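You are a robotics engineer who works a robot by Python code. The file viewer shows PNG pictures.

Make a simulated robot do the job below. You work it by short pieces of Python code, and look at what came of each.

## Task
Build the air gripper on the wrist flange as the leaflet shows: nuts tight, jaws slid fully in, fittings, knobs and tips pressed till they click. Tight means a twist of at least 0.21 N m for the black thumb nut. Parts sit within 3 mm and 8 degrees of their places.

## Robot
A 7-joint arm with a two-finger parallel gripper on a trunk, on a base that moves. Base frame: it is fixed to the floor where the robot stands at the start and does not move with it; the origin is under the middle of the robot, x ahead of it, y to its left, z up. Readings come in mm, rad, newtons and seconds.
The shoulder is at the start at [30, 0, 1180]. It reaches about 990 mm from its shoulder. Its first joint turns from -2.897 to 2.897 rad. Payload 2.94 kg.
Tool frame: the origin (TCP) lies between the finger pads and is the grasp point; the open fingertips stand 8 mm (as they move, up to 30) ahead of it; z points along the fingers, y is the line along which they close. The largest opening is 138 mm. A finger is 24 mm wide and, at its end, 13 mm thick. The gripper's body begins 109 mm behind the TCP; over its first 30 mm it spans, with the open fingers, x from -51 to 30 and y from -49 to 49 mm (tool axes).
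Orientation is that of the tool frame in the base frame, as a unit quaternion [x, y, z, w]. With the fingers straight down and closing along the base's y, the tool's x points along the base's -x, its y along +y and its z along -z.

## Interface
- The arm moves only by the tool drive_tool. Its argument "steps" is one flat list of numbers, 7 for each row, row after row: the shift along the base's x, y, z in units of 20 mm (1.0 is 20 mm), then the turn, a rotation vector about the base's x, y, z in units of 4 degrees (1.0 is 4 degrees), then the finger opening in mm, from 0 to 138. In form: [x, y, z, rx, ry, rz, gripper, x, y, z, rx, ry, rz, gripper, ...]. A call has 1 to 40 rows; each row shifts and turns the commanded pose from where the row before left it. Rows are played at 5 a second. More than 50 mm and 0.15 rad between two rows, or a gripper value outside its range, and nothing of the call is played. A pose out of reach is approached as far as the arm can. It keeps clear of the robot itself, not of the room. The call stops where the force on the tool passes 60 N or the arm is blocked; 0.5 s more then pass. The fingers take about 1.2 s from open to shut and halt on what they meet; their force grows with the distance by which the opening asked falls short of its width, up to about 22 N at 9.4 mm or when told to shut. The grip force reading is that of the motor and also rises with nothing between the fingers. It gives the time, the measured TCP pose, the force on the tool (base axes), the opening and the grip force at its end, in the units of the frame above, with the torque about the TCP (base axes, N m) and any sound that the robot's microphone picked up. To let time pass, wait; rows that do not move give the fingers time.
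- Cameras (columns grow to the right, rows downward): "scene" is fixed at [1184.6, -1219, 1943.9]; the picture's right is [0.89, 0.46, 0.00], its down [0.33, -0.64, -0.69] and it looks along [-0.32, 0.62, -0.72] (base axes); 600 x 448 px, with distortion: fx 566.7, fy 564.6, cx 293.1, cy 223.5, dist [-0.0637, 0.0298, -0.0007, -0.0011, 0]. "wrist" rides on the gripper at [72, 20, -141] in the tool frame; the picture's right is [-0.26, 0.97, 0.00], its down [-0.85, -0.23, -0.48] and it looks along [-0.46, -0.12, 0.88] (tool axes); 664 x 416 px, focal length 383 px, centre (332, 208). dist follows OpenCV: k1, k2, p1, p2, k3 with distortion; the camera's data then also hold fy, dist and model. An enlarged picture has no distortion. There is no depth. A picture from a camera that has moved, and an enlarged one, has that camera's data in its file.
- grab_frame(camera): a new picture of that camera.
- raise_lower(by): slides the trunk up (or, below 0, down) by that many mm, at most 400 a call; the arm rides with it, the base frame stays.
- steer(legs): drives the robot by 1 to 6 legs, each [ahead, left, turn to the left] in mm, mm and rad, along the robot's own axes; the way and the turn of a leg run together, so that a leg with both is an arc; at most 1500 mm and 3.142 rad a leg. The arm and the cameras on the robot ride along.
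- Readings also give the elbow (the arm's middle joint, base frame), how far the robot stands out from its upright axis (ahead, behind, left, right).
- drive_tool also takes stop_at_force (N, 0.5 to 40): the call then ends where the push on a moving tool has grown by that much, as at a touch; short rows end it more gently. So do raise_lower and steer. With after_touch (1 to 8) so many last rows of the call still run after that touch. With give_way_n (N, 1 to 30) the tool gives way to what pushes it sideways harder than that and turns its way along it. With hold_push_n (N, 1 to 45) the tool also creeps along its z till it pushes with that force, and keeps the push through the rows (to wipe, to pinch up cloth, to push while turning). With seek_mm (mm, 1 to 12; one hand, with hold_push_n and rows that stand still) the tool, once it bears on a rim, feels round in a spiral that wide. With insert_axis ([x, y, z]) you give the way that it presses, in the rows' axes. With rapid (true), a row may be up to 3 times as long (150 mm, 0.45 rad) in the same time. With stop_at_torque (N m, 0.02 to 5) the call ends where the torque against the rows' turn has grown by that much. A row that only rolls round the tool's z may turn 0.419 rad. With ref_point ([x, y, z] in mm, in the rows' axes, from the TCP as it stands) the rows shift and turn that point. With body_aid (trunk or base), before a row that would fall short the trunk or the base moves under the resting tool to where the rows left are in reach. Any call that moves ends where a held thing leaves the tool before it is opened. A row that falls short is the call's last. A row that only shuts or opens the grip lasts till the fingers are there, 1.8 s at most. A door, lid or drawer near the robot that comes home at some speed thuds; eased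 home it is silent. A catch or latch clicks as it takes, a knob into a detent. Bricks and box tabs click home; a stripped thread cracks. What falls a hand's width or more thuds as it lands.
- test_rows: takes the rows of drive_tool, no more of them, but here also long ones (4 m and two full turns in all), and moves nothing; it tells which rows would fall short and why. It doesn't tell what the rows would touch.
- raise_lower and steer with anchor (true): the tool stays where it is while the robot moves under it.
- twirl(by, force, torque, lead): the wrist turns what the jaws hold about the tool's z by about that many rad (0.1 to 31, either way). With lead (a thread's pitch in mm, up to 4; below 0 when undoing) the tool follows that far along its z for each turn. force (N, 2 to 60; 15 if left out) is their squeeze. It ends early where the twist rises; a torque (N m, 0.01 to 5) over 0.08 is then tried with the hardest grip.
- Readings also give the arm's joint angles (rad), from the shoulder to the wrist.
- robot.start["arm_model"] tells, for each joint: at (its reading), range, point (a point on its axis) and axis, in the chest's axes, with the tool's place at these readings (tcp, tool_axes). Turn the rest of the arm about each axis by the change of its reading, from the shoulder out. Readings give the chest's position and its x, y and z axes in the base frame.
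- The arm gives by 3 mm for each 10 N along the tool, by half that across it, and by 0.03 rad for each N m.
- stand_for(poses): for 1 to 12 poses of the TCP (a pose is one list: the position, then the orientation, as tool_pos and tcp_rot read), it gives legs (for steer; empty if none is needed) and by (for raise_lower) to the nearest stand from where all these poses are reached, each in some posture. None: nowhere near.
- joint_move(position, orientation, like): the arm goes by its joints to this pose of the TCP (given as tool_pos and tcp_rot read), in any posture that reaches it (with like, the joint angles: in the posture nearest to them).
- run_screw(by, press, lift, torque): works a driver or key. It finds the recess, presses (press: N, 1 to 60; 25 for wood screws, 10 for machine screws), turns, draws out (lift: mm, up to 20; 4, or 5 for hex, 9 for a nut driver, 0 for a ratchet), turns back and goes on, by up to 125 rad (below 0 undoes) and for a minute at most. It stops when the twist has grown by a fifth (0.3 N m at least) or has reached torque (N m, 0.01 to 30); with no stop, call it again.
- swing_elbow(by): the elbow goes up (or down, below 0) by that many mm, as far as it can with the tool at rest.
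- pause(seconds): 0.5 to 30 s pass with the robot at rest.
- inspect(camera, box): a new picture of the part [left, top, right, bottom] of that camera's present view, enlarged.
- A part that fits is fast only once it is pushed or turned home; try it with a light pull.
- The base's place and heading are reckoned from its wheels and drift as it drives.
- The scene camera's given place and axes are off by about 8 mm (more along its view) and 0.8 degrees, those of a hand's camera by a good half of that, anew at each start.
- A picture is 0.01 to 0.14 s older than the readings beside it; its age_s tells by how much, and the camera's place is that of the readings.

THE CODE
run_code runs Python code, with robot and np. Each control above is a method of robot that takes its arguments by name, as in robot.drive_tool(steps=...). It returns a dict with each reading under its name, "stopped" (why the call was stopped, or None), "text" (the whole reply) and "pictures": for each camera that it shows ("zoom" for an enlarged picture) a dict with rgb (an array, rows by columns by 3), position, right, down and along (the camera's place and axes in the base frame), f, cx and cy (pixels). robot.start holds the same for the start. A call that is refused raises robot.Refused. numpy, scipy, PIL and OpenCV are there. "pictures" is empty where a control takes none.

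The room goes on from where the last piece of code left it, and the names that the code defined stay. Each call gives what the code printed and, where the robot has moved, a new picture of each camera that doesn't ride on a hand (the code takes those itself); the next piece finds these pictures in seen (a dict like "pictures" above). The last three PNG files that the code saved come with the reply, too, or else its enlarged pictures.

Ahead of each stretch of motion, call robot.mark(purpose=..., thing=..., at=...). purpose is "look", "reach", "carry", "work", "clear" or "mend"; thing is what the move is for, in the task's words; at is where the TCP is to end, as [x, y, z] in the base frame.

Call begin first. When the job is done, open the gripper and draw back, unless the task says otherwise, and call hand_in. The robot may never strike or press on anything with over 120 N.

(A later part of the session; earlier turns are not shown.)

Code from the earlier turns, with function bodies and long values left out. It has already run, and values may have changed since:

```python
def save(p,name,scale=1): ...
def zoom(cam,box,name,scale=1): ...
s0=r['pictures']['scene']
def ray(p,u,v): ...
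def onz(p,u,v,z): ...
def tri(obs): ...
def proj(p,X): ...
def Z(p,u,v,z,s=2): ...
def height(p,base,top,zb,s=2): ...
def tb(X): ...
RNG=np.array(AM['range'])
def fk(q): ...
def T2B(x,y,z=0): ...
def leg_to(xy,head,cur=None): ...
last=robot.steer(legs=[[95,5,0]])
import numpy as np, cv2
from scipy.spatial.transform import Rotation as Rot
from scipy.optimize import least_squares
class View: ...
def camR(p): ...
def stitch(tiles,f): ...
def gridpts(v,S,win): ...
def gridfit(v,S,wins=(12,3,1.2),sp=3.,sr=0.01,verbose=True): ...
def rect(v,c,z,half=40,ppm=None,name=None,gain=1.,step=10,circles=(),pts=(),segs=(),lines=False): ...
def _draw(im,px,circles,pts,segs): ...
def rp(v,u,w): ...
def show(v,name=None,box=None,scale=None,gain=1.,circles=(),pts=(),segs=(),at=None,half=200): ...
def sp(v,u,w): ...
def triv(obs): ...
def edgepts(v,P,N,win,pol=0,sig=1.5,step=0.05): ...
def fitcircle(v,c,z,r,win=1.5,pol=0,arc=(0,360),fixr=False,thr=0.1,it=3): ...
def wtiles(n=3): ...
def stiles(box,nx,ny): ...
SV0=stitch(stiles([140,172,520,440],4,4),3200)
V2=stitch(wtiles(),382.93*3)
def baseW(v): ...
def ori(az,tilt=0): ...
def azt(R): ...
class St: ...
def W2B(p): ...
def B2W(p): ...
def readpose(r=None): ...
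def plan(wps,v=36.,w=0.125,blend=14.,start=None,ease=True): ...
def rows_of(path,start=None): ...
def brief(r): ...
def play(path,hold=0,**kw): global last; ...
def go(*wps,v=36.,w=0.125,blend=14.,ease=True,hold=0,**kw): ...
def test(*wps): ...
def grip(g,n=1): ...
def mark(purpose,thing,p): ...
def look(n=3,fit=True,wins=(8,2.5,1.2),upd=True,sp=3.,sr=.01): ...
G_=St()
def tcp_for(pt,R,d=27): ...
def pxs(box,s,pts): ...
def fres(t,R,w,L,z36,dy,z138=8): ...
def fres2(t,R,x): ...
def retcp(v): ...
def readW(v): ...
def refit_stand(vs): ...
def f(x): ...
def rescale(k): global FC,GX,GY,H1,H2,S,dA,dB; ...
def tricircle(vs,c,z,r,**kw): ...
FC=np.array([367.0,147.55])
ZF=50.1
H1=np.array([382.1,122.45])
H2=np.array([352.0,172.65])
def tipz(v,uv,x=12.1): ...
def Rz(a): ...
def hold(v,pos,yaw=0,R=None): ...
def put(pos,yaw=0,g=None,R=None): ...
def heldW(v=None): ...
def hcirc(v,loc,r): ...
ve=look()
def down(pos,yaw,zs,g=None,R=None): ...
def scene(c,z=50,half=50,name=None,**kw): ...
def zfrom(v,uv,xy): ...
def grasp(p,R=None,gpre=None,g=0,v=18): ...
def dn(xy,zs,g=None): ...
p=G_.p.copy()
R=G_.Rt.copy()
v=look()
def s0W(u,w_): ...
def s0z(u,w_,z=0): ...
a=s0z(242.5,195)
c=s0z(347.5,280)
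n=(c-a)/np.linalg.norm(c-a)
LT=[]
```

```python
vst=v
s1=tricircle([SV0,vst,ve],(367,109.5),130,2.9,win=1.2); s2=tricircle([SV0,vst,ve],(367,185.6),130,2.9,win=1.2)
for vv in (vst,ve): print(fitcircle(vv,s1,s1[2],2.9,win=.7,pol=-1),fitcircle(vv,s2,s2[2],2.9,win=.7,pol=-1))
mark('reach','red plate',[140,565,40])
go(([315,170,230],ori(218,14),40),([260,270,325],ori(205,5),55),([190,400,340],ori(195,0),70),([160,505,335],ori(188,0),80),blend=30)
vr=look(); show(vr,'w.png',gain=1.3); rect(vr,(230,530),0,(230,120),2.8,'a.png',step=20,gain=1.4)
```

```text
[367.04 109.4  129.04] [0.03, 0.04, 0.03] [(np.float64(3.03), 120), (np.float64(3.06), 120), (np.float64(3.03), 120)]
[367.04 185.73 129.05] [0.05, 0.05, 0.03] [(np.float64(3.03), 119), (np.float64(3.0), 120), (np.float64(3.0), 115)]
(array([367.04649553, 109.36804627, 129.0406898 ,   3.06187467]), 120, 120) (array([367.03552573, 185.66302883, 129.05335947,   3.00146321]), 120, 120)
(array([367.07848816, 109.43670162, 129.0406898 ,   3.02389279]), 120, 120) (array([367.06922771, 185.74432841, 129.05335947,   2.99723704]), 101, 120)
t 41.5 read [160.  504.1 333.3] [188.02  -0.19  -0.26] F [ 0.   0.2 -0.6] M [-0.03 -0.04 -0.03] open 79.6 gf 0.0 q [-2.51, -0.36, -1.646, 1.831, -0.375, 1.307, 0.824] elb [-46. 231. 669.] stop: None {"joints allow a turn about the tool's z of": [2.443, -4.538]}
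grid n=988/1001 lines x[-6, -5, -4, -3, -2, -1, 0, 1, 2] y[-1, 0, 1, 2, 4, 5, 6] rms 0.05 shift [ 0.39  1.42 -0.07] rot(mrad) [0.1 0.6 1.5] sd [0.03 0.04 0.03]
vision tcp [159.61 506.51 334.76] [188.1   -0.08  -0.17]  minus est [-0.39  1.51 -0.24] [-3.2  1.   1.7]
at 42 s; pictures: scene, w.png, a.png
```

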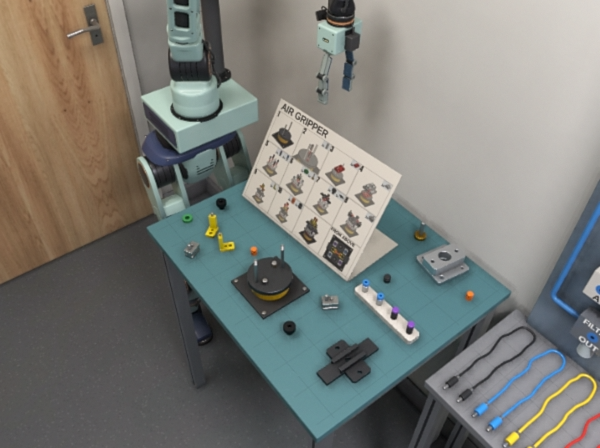

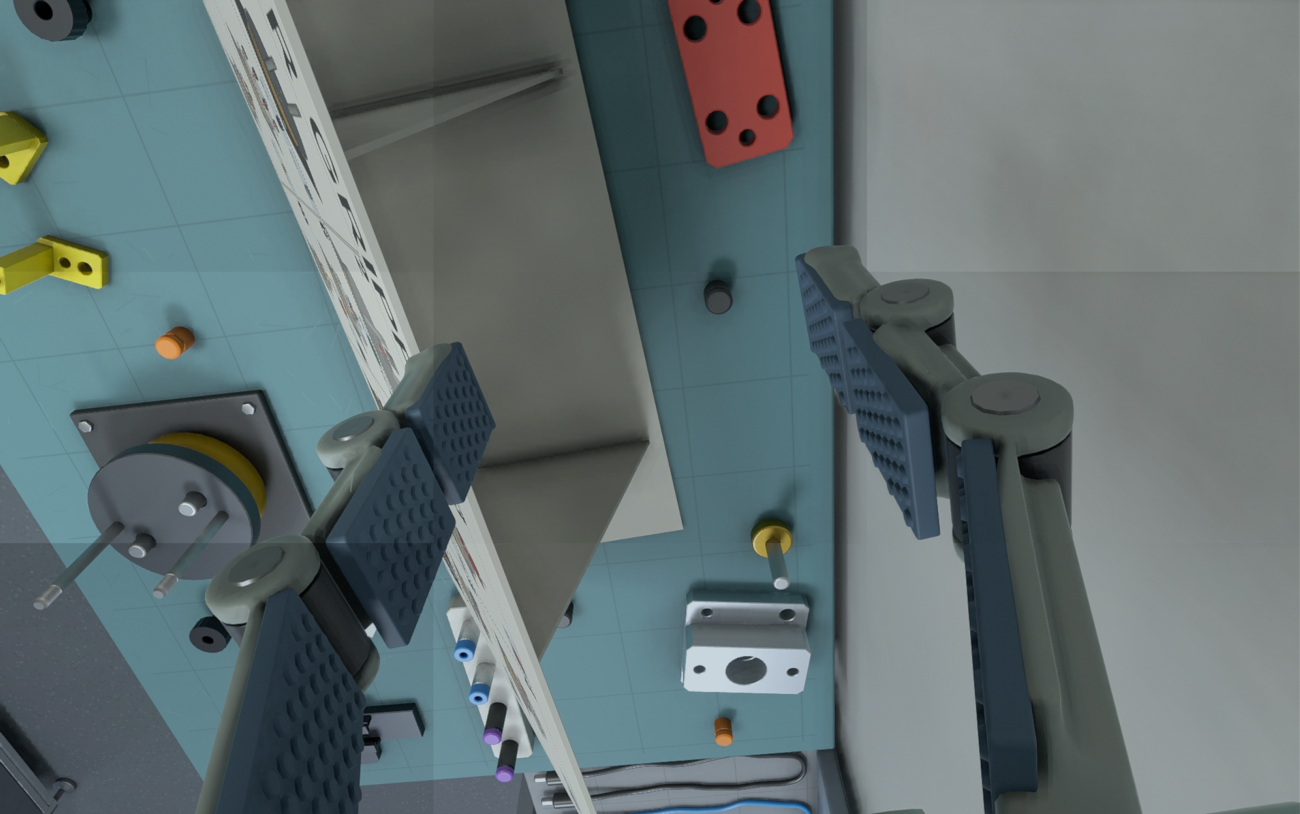

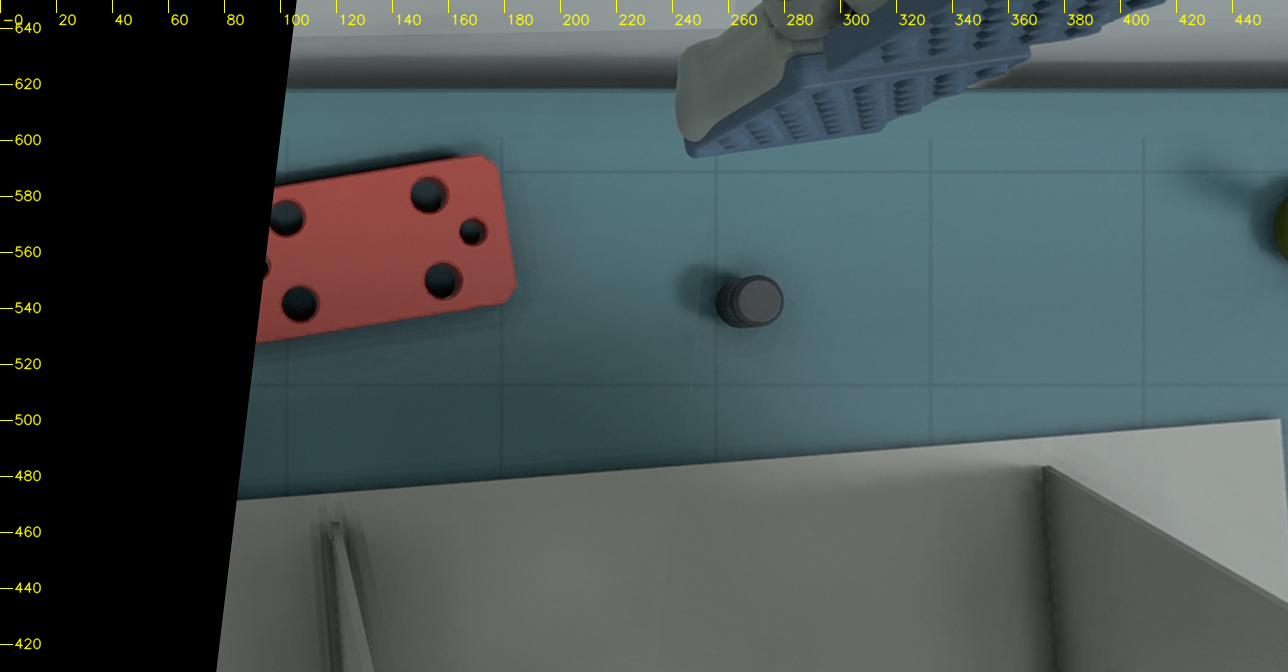

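```python
ST1=np.array([367.05,109.4]);ST2=np.array([367.05,185.7]);ZS=129.05
print('skirting base',V2.onz(np.array([550.,20])*3,-847.4),V2.onz(np.array([550.,30])*3,-847.4),' top line at z+80/100',V2.onz(np.array([572.,15])*3,-767),V2.onz(np.array([572.,15])*3,-747))
def linkclear(r=None):
    r=r or last;p,R=readpose(r);E=B2W(r['elbow']);Wr=p-R[:,2]*272
    A=np.linspace(LT[0],LT[1],60);B=np.linspace(E,Wr,60);C=np.linspace(Wr,p-R[:,2]*109,20)
    print('axis distance to leaflet top: forearm %.0f hand %.0f'%(np.linalg.norm(A[:,None]-B[None],axis=2).min(),np.linalg.norm(A[:,None]-C[None],axis=2).min()))
go(([140,548,240],ori(189),74),([129,558,115],ori(189),70),blend=30);linkclear()
vr2=look(); show(vr2,'w.png',gain=1.3); rect(vr2,(129,559),13,(70,50),9,'a.png',step=10,gain=1.4)
```

```text
skirting base [ 125.09126988  623.55869531 -847.4       ] [ 153.93496482  623.81057395 -847.4       ]  top line at z+80/100 [ 113.60589975  644.85690252 -767.        ] [ 109.97603612  634.04011265 -747.        ]
t 44.0 read [129.4 557.5 115.3] [189.06   0.15  -0.21] F [0.3 0.8 0.7] M [-0.   -0.01 -0.03] open 70.4 gf 0.0 q [-2.861, -1.15, -1.677, 2.094, -1.25, 1.281, 1.585] elb [154. 219. 476.] stop: None {"joints allow a turn about the tool's z of": [1.396, -4.538]}
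axis distance to leaflet top: forearm 154 hand 121
grid n=241/246 lines x[-6, -5, -4, -3, -2] y[5, 6] rms 0.05 shift [-0.09  1.37  0.14] rot(mrad) [1.7 0.1 0.5] sd [0.07 0.12 0.12]
vision tcp [129.19 559.55 115.12] [189.15   0.18   0.05]  minus est [0.19 1.55 0.12] [ 1.3 -3.   2.7]
at 44 s; pictures: scene, w.png, a.png
```

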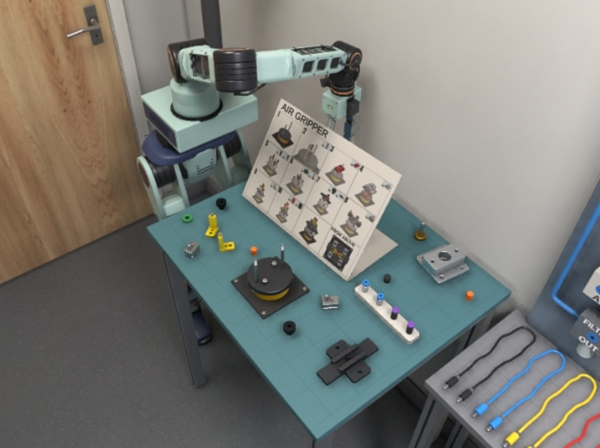

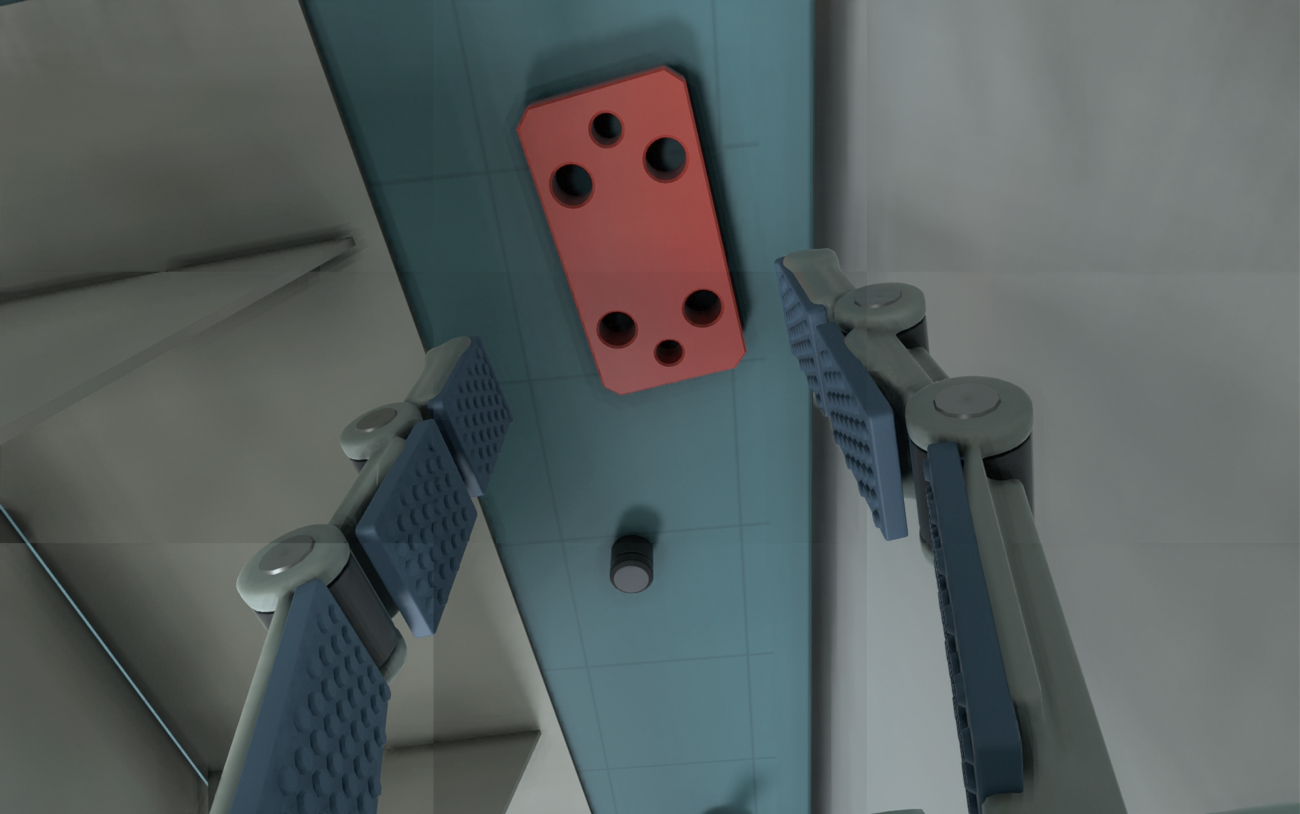

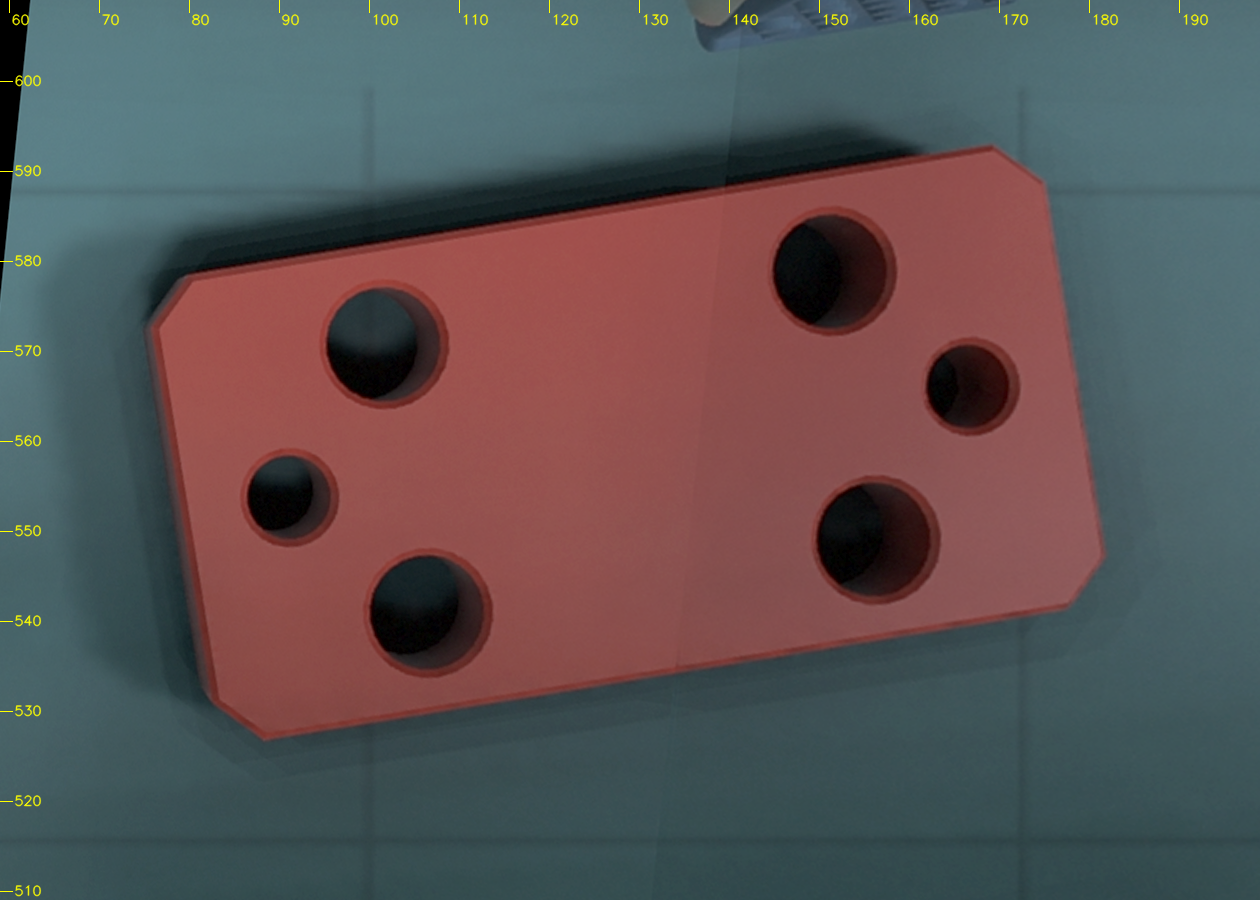

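```python
def chestT(r=None):
    r=r or last;return np.array(r['chest position']),np.array(r['chest axes'])
print(chestT())
def fkW(q,r=None,ch=None):
    c,A=ch or chestT(r);p,R,pts=fk(q)
    return B2W(c+A@p),G_.R.T@A@R,np.array([B2W(c+A@x) for x in pts])
print(fkW(np.array(last['joint angles']))[0],fkW(np.array(last['joint angles']))[2].round())
def ik(p,R,q,fix={},ch=None,wq=0.02):
    def f(x):
        P,Q,_=fkW(x,ch=ch);return np.r_[(P-p)/10,Rot.from_matrix(Q@R.T).as_rotvec()*30,wq*(x-q),[30*(x[i]-a) for i,a in fix.items()]]
    s=least_squares(f,np.clip(q,RNG[:,0]+1e-4,RNG[:,1]-1e-4),bounds=(RNG[:,0],RNG[:,1]));return s.x,float(np.linalg.norm(s.fun[:6])*10)
def armclear(q,ch=None):
    p,R,pts=fkW(q,ch=ch);A=np.linspace(LT[0],LT[1],80)
    d=lambda a,b:np.linalg.norm(A[:,None]-np.linspace(a,b,60)[None],axis=2).min()
    return pts[3].round(),round(d(pts[1],pts[3])),round(d(pts[3],pts[5])),round(d(pts[5],p-R[:,2]*109))
qn=np.array(last['joint angles'])
for tgt in ([129,560,34.5],[265,542,35]):
  for dz in (0,54):
    c,A=chestT();ch=(c+[0,0,dz],A)
    q,e=ik(np.array(tgt),ori(189),qn,{0:-2.861},ch);print(tgt,dz,q.round(2),e,armclear(q,ch))
hs=[tricircle([vr,vr2],c,13,7.1,win=.6) for c in [(156.3,549.1),(151.5,578.9),(106.5,541)]]
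kb=tricircle([vr,vr2],(265,542),16,7,win=1.5)
```

```text
(array([ 282.2, -111.6, 1181.4]), array([[ 0.9034, -0.4287,  0.0001],
       [ 0.4287,  0.9034,  0.    ],
       [-0.0001,  0.    ,  1.    ]]))
[-208.68719024  711.88201739  115.40025334] [[-183.  301.  194.]
 [-183.  301.  334.]
 [-102.  357.  378.]
 [  69.  517.  478.]
 [ -11.  599.  456.]
 [-210.  711.  387.]
 [-209.  711.  317.]]
[129, 560, 34.5] 0 [-2.66 -0.71 -2.57  2.09 -0.88  0.66  1.48] 60.060468818945466 (array([ 45., 419., 589.]), 229, 181, 184)
[129, 560, 34.5] 54 [-2.66 -0.86 -2.57  2.06 -1.09  0.64  1.65] 60.80294256124215 (array([ 79., 432., 600.]), 251, 186, 185)
[265, 542, 35] 0 [-2.54 -0.94 -2.57  1.59 -0.78  0.96  1.06] 78.35136627472724 (array([107., 406., 523.]), 197, 169, 187)
[265, 542, 35] 54 [-2.54 -1.06 -2.57  1.55 -0.88  0.91  1.12] 78.60447946433726 (array([127., 413., 538.]), 223, 173, 188)
[156.42 548.95  13.44] [0.02, 0.02] [(np.float64(6.62), 79), (np.float64(6.88), 84)]
[151.61 578.83  13.49] [0.02, 0.02] [(np.float64(6.66), 82), (np.float64(6.85), 85)]
[106.28 541.09  14.1 ] [0.02, 0.02] [(np.float64(7.17), 120), (np.float64(7.16), 120)]
[264.21 541.71  17.91] [0.02, 0.02] [(np.float64(7.26), 120), (np.float64(7.16), 112)]
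at 44 s; pictures: none, as the robot has not moved
```

```python
def chestT(r=None):
    r=r or last;return np.array(r['chest position']),np.array(r['chest axes']).T
print(fkW(qn)[0],armclear(qn))
for tgt in ([129,560,34.5],[265,542,35]):
  for dz in (0,54):
    c,A=chestT();ch=(c+[0,0,dz],A)
    q,e=ik(np.array(tgt),ori(189),qn,{0:-2.861},ch);print(tgt,dz,q.round(2),round(e,2),armclear(q,ch))
hs=[fitcircle(vr2,c,14,r,win=.45)[0] for c,r in [((156.1,549.1),7.1),((151.3,578.9),7.1),((106.3,541.1),7.1),((101.5,570.8),7.1),((91,553.7),5.4),((166.4,566),5.4)]]
print(np.array(hs).round(2))
print(robot.test_rows(steps=rows_of([(np.array([129,560,34.5]),ori(189),66)]))['text'])
```

```text
[130.04025747 557.57042273 115.46664573] (array([155., 219., 478.]), 230, 155, 120)
[129, 560, 34.5] 0 [-2.86 -1.47 -1.71  2.11 -1.55  1.39  1.66] 4.44 (array([182., 212., 367.]), 206, 67, 117)
[129, 560, 34.5] 54 [-2.86 -1.47 -1.86  2.11 -1.63  1.24  1.67] 14.07 (array([182., 210., 416.]), 234, 79, 106)
[265, 542, 35] 0 [-2.86 -1.39 -1.8   1.74 -1.43  1.32  1.26] 0.0 (array([179., 211., 390.]), 211, 70, 93)
[265, 542, 35] 54 [-2.86 -1.47 -1.88  1.73 -1.51  1.24  1.27] 5.35 (array([182., 210., 415.]), 234, 74, 87)
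[[156.2  549.02  14.     6.86]
 [151.41 578.8   14.     6.83]
 [106.29 541.07  14.     7.17]
 [101.45 570.81  14.     7.16]
 [ 90.99 553.83  14.     5.46]
 [166.68 566.08  14.     5.16]]
would fall short: row 1 (row 1: joint 1, 2 at its end (1 is at the shoulder); short by 21.0 mm and 0.0 rad; another posture of the arm reaches the last pose; with body_aid the robot looks for a place from which the rows are in reach)
at 44 s; pictures: scene
```

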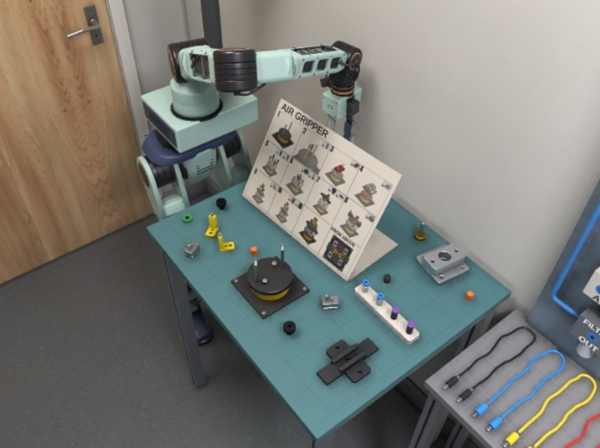

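```python
for turn in (10,15,20,25,30):
    c,A=chestT();ch=(c,Rz(turn)@A)
    for tgt in ([129,560,115],[129,560,34.5]):
        q,e=ik(np.array(tgt),ori(189),qn,{0:-2.84},ch);print(turn,tgt,q.round(2),round(e,2),armclear(q,ch))
zs=zoom('scene',[110,60,290,260],'s1.png',2)
```

```text
10 [129, 560, 115] [-2.84 -0.71 -2.06  2.1  -0.86  0.87  1.32] 0.0 (array([ 77., 282., 596.]), 247, 176, 123)
10 [129, 560, 34.5] [-2.84 -1.02 -2.05  2.11 -1.25  0.92  1.58] 0.0 (array([144., 273., 510.]), 222, 109, 123)
15 [129, 560, 115] [-2.84 -0.62 -2.2   2.1  -0.72  0.79  1.21] 0.0 (array([ 53., 304., 616.]), 249, 177, 123)
15 [129, 560, 34.5] [-2.84 -0.89 -2.19  2.11 -1.12  0.78  1.5 ] 0.0 (array([120., 302., 545.]), 226, 118, 123)
20 [129, 560, 115] [-2.84 -0.55 -2.32  2.11 -0.61  0.73  1.11] 0.0 (array([ 33., 323., 628.]), 250, 177, 123)
20 [129, 560, 34.5] [-2.84 -0.8  -2.32  2.12 -1.    0.68  1.41] 0.0 (array([100., 326., 568.]), 229, 123, 123)
25 [129, 560, 115] [-2.84 -0.5  -2.44  2.11 -0.51  0.7   1.01] 0.0 (array([ 17., 339., 637.]), 251, 177, 123)
25 [129, 560, 34.5] [-2.84 -0.74 -2.44  2.12 -0.88  0.6   1.32] 0.0 (array([ 82., 348., 583.]), 232, 126, 123)
30 [129, 560, 115] [-2.84 -0.47 -2.56  2.11 -0.41  0.67  0.93] 0.0 (array([  4., 353., 642.]), 252, 177, 123)
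30 [129, 560, 34.5] [-2.84 -0.69 -2.56  2.12 -0.75  0.54  1.21] 0.0 (array([ 65., 367., 593.]), 233, 128, 123)
at 44 s; pictures: s1.png
```

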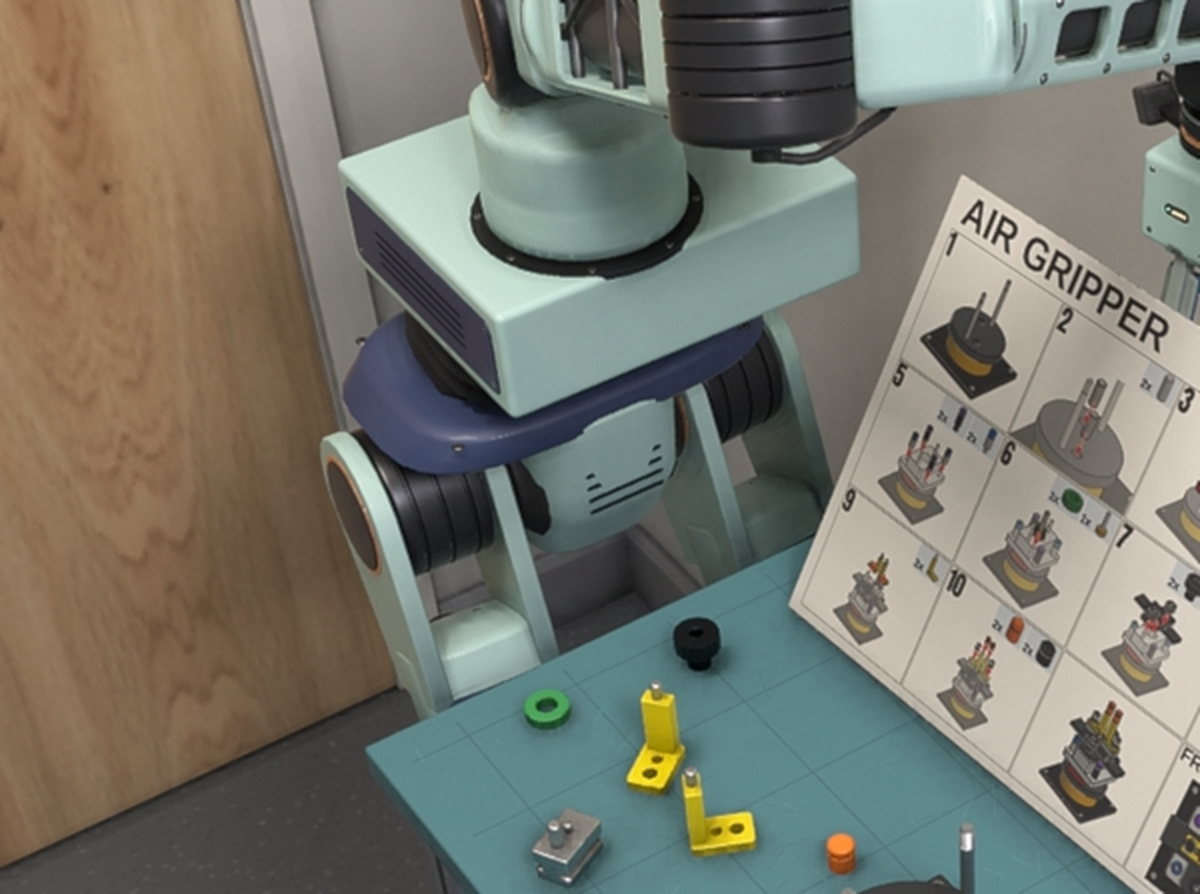

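```python
last=robot.steer(legs=[[0,0,0.26]],anchor=True);brief(last);print(last['text'].split('\n')[-4:]);linkclear()
G_.stand=1
v=look();refit_stand([v])
print(robot.test_rows(steps=rows_of([(np.array([129,560,34.5]),ori(189),66)]))['text'])
```

```text
t 46.5 read [128.8 557.6 115.6] [189.17  -0.1   -0.13] F [ 0.8  0.5 -0.1] M [-0.06  0.01 -0.01] open 70.4 gf 0.1 q [-2.58, -1.133, -1.684, 2.105, -1.232, 1.264, 1.562] elb [148. 221. 485.] stop: None 
['robot x, y, heading: [282.2, -114.2, -0.183]', 'stands out: [445.0, 283.0, 283.0, 283.0]', 'chest position: [281.9, -111.3, 1181.9]', 'chest axes: [[0.9831, -0.1829, -0.0001], [0.1829, 0.9831, -0.0001], [0.0001, 0.0001, 1.0]]']
axis distance to leaflet top: forearm 157 hand 121
grid n=246/249 lines x[-6, -5, -4, -3, -2] y[5, 6] rms 0.05 shift [ 1.6   0.02 -0.3 ] rot(mrad) [ 2.9 -0.  -3.5] sd [0.07 0.14 0.13]
vision tcp [129.79 558.2  115.37] [188.99  -0.22   0.03]  minus est [ 0.6  -1.35  0.25] [-1.4  6.9 -2.8]
stand [ 345.6031 -449.9376  847.7587   -0.4395]
[[ 0.   0.   0.   0.9 -0.4 -0. ]]
every row is in reach
at 47 s; pictures: scene, 247_zoom.png, 248_zoom.png, 249_zoom.png
```

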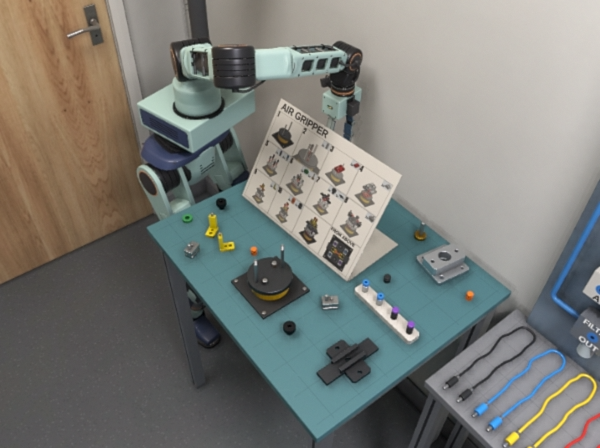

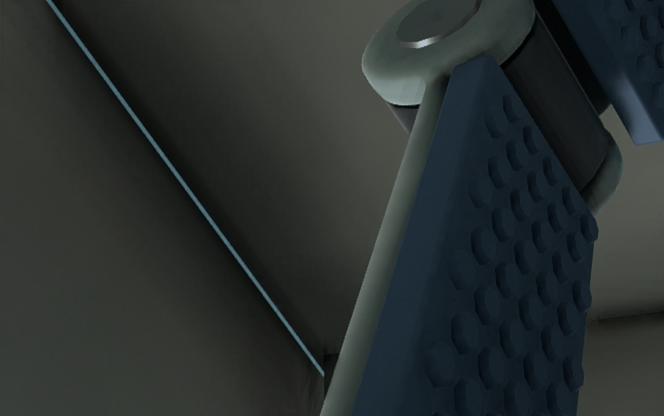

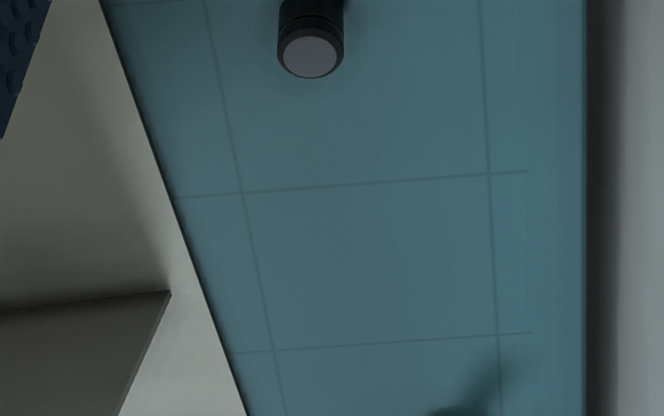

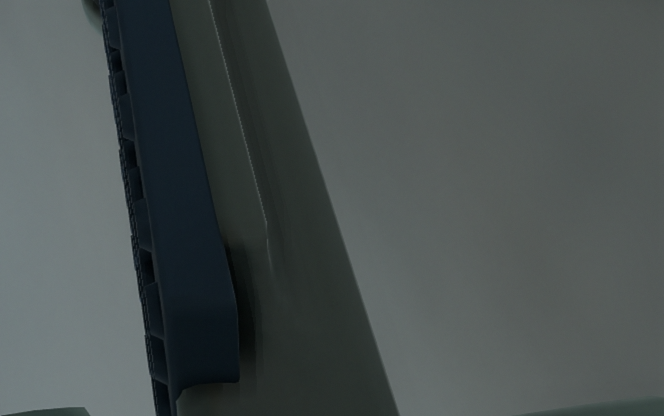

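```python
qn=np.array(last['joint angles']);q,e=ik(np.array([129,560,34.5]),ori(189),qn);print(q.round(2),e,armclear(q))
if armclear(q)[2]<95:
    last=robot.swing_elbow(by=70);brief(last);linkclear()
RP=np.array([128.7,559.95]);RPy=9.2
go(([*RP,52],ori(189.2),66),v=25);linkclear()
v=look()
def rectpts(c,yaw,L,Wd,z):
    P=np.array([[L,Wd],[-L,Wd],[-L,-Wd],[L,-Wd],[L,Wd]])/2;P=P@Rz(yaw)[:2,:2].T+c[:2];return np.c_[P,np.full(5,z)]
def loc(c,yaw,pts): return [np.r_[Rz(yaw)[:2,:2]@np.array(p[:2])+c[:2],p[2:]] for p in pts]
RH=[(38.15,0,14,5.45),(-38.15,0,14,5.45),(25.1,15.05,14,7.15),(-25.1,15.05,14,7.15),(25.1,-15.05,14,7.15),(-25.1,-15.05,14,7.15)]
show(v,'a.png',at=[*RP,14],half=430,circles=loc(RP,RPy,RH),segs=[rectpts(RP,RPy,101,52,13.2)],gain=1.3)
```

```text
[-2.65 -1.25 -1.86  2.12 -1.42  1.17  1.64] 6.902366245173737e-05 (array([169., 237., 440.]), 210, 90, 123)
t 47.7 read [130.5 557.8 115.3] [188.97  -0.1   -0.13] F [ 0.7 -1.2  0. ] M [ 0.    0.   -0.03] open 70.4 gf 0.1 q [-2.642, -0.885, -1.871, 2.105, -1.042, 1.028, 1.443] elb [112. 252. 557.] stop: None 
axis distance to leaflet top: forearm 171 hand 121
t 49.4 read [129.2 558.5  52.3] [188.97   0.02  -0.11] F [ 0.4 -0.7 -0.2] M [-0.01 -0.    0.02] open 65.8 gf 0.1 q [-2.733, -0.972, -2.023, 2.117, -1.19, 0.927, 1.536] elb [135. 271. 524.] stop: None {"joints allow a turn about the tool's z of": [1.571, -4.538]}
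axis distance to leaflet top: forearm 123 hand 122
grid n=158/160 lines x[-6, -5, -4, -3] y[5, 6] rms 0.07 shift [-1.19  0.31  0.98] rot(mrad) [0.8 1.7 0.5] sd [0.08 0.15 0.13]
vision tcp [128.55 559.58  52.1 ] [189.01  -0.15   0.09]  minus est [-0.15 -0.37  0.1 ] [ 1.2  2.8 -3.3]
at 49 s; pictures: scene, a.png
```

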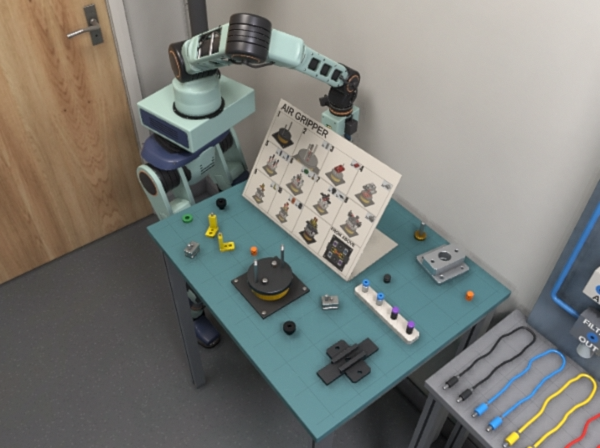

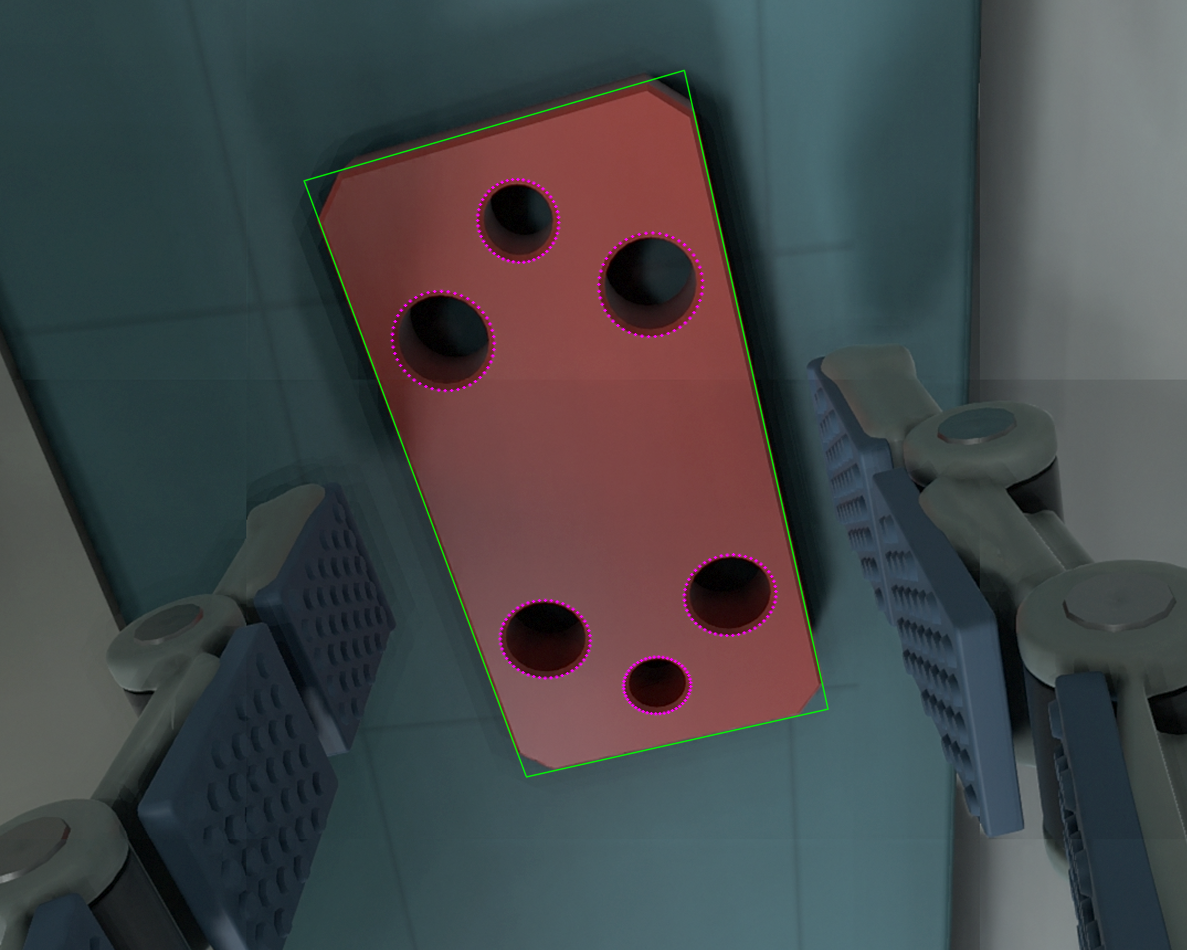

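```python
grasp([*RP,34.8],gpre=62)
v=look();vg=v
show(v,'a.png',at=[*RP,14],half=450,circles=loc(RP,RPy,RH),segs=[rectpts(RP,RPy,101,52,13.2)],gain=1.3)
def fitholes(v,c,yaw,H,win=.5,dz=0):
    A=[];B=[]
    for h,l in zip(H,loc(c,yaw,H)):
        o=fitcircle(v,l,l[2]+dz,l[3],win=win,fixr=True)
        if o and o[1]>45: A.append(h[:2]);B.append(o[0][:2])
    A=np.array(A);B=np.array(B)
    s=least_squares(lambda x:(A@Rz(x[2])[:2,:2].T+x[:2]-B).ravel(),np.r_[c[:2],yaw],loss='soft_l1',f_scale=.1);print(len(A),s.x.round(2),np.abs(s.fun).max().round(2));return s.x
x=fitholes(v,RP,RPy,RH,.8)
```

```text
t 51.5 read [128.5 559.8  34.1] [188.97  -0.21  -0.15] F [ 0.2 -0.5  0.6] M [-0.02 -0.07  0.02] open 52.0 gf 21.7 q [-2.758, -1.0, -2.065, 2.115, -1.234, 0.902, 1.562] elb [141. 277. 515.] stop: None {'mean force': [-0.19, 0.06, 0.08], "joints allow a turn about the tool's z of": [1.396, -4.538]}
grid n=116/119 lines x[-6, -5, -4] y[5, 6] rms 0.07 shift [-0.38  0.43 -0.42] rot(mrad) [0.7 1.3 1.5] sd [0.13 0.19 0.16]
vision tcp [128.53 559.81  34.44] [189.01  -0.2    0.11]  minus est [-0.17 -0.14 -0.36] [ 0.1  0.9 -0.1]
6 [128.69 559.69   9.1 ] 0.05
at 52 s; pictures: scene, a.png
```

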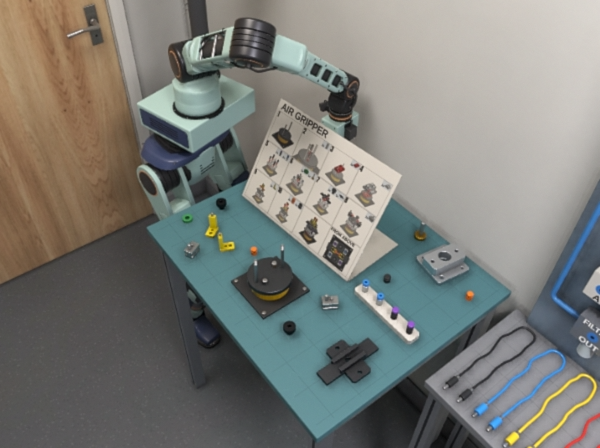

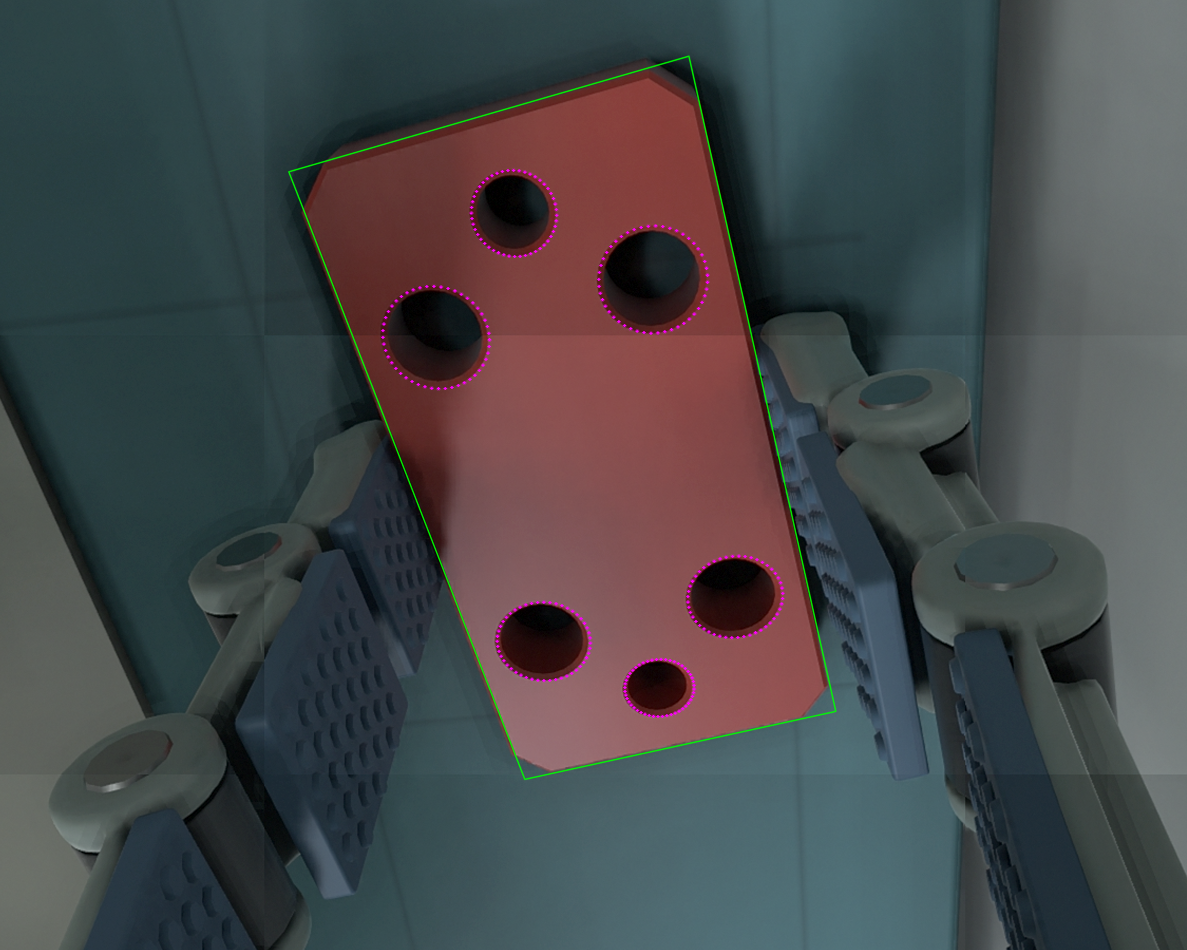

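```python
hold(vg,[x[0],x[1],0],x[2])
FC=np.array([367.05,147.55])
wps=[put([129,558,60],9.1),put([135,540,300],9.1),put([180,440,312],22),put([290,260,300],65),put([*FC,185],90),put([*FC,ZS+5],90)]
test(*wps)
mark('carry','red plate',put([*FC,ZF],90)[0])
go(*wps,blend=25)
v=look()
def hloc(v,H):
    p,R=heldW(v);return [np.r_[p+R@np.array(h[:3]),h[3:]] for h in H]
def hrep(v,tgt,yaw=0):
    p,R=heldW(v);print('held - target',(p-np.array(tgt)).round(2),'rot deg',np.degrees(Rot.from_matrix(R@Rz(yaw).T).as_rotvec()).round(2))
hrep(v,[*FC,ZS],90)
show(v,'a.png',at=heldW(v)[0]+[0,0,14],half=450,circles=hloc(v,RH)+[(*ST1,ZS,3),(*ST2,ZS,3)],gain=1.3)
sv=scene(FC,130,60,'s.png',circles=hloc(v,RH),gain=1.2)
```

```text
held at [-0.26 -0.2  34.44]
every row is in reach
t 57.3 read [369.5 146.8 168.8] [270.02   0.04  -0.16] F [-0.1  0.9 -1.7] M [0.02 0.04 0.  ] open 52.0 gf 21.5 q [-1.894, -1.218, -1.682, 1.485, -1.21, 1.494, -1.112] elb [ 44.  21. 450.] stop: None {"joints allow a turn about the tool's z of": [4.538, -1.92]}
grid n=529/537 lines x[-5, -4, -2, -1, 0, 1, 2] y[-1, 0, 1, 2, 3, 4] rms 0.05 shift [ 0.27 -0.29  0.23] rot(mrad) [ 0.3  2.7 -0.7] sd [0.04 0.04 0.03]
vision tcp [369.53 145.86 169.01] [269.99  -0.03   0.03]  minus est [ 2.62 -1.55  0.52] [ 2.9 -1.4  1.5]
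held - target [ 2.66 -1.45  5.52] rot deg [ 0.16 -0.08  0.09]
at 57 s; pictures: scene, a.png, s.png
```

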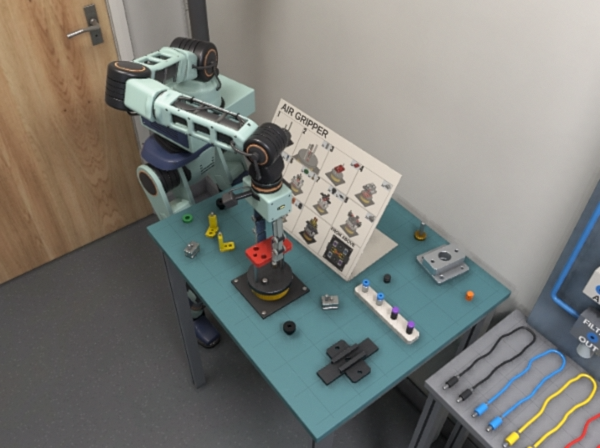

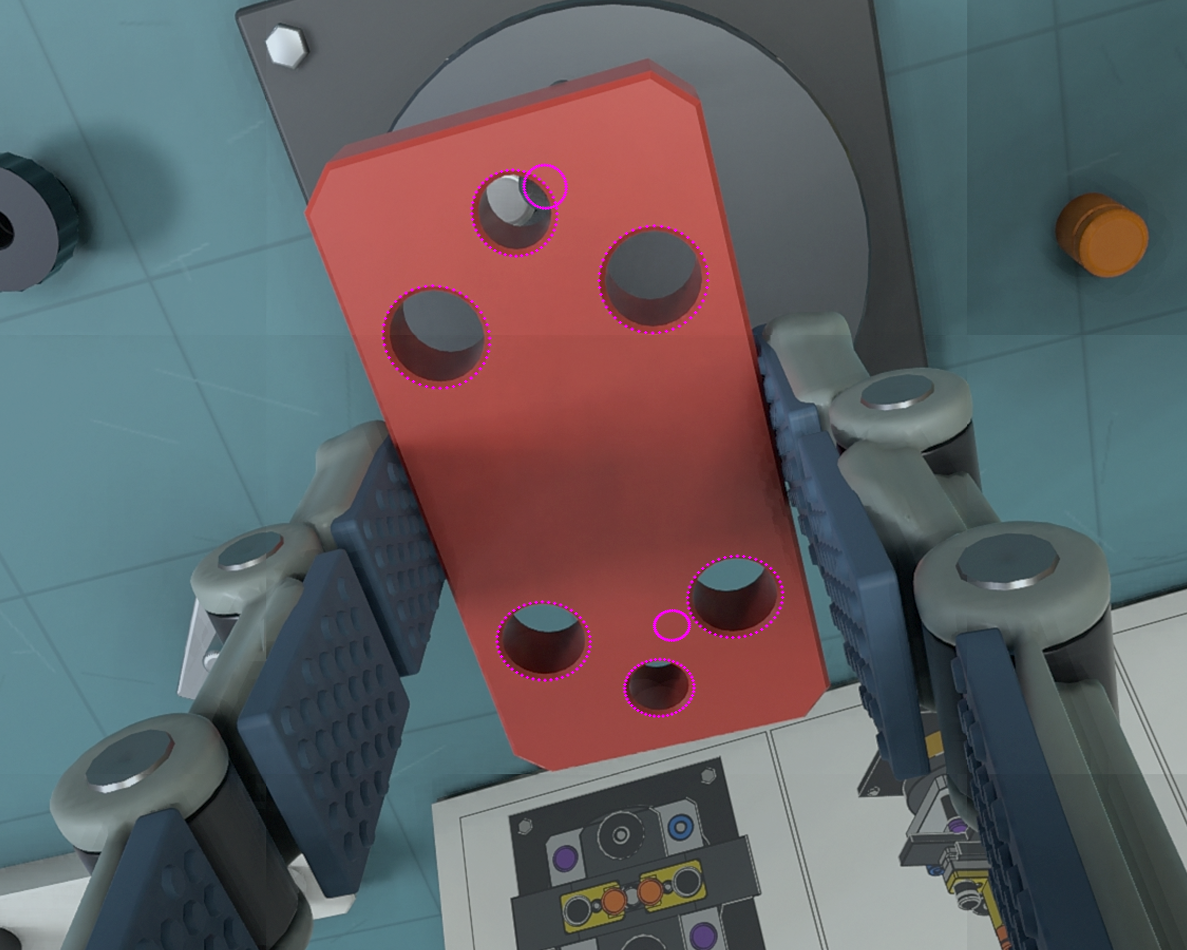

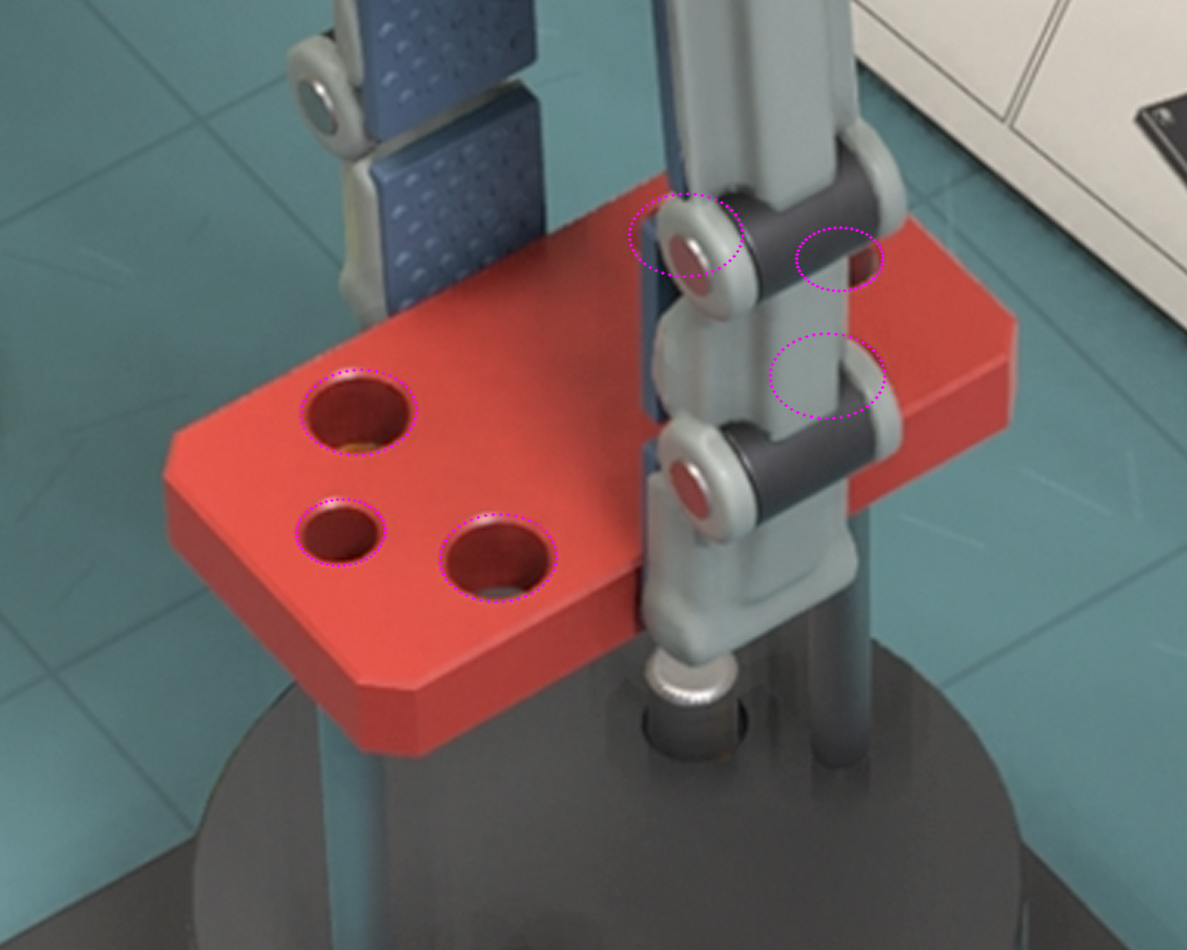

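```python
zs=np.r_[ZS+np.array([4,2.5,1,-1,-4]),np.arange(ZS-9,ZF+15,-5.),ZF+np.array([14,12,10,7,4,1.5,0,-1])]
play(dn(FC,zs),stop_at_force=7)
v=look();hrep(v,[*FC,ZF],90)
show(v,'a.png',at=heldW(v)[0]+[0,0,14],half=450,circles=hloc(v,RH),gain=1.3)
sv=scene(FC,70,60,'s.png',circles=hloc(v,RH),gain=1.2)
```

```text
t 62.4 read [366.2 149.4  85.5] [269.86   0.04  -0.16] F [2.3 0.9 1.5] M [ 0.1   0.02 -0.04] open 52.0 gf 22.0 q [-1.92, -1.234, -1.885, 1.545, -1.211, 1.281, -1.098] elb [ 49.  22. 444.] stop: None {"joints allow a turn about the tool's z of": [4.363, -1.92]}
grid n=444/454 lines x[-5, -4, -3, -2, -1, 0, 1, 2] y[-1, 0, 1, 2, 3] rms 0.05 shift [ 0.39 -1.48  0.19] rot(mrad) [1.  2.2 0.8] sd [0.05 0.05 0.03]
vision tcp [366.29 146.81  84.46] [269.94   0.03   0.01]  minus est [-0.58 -0.5   0.92] [ 1.1 -0.4 -0.9]
held - target [-0.57 -0.47 -0.08] rot deg [ 0.23 -0.1   0.04]
at 62 s; pictures: scene, a.png, s.png
```

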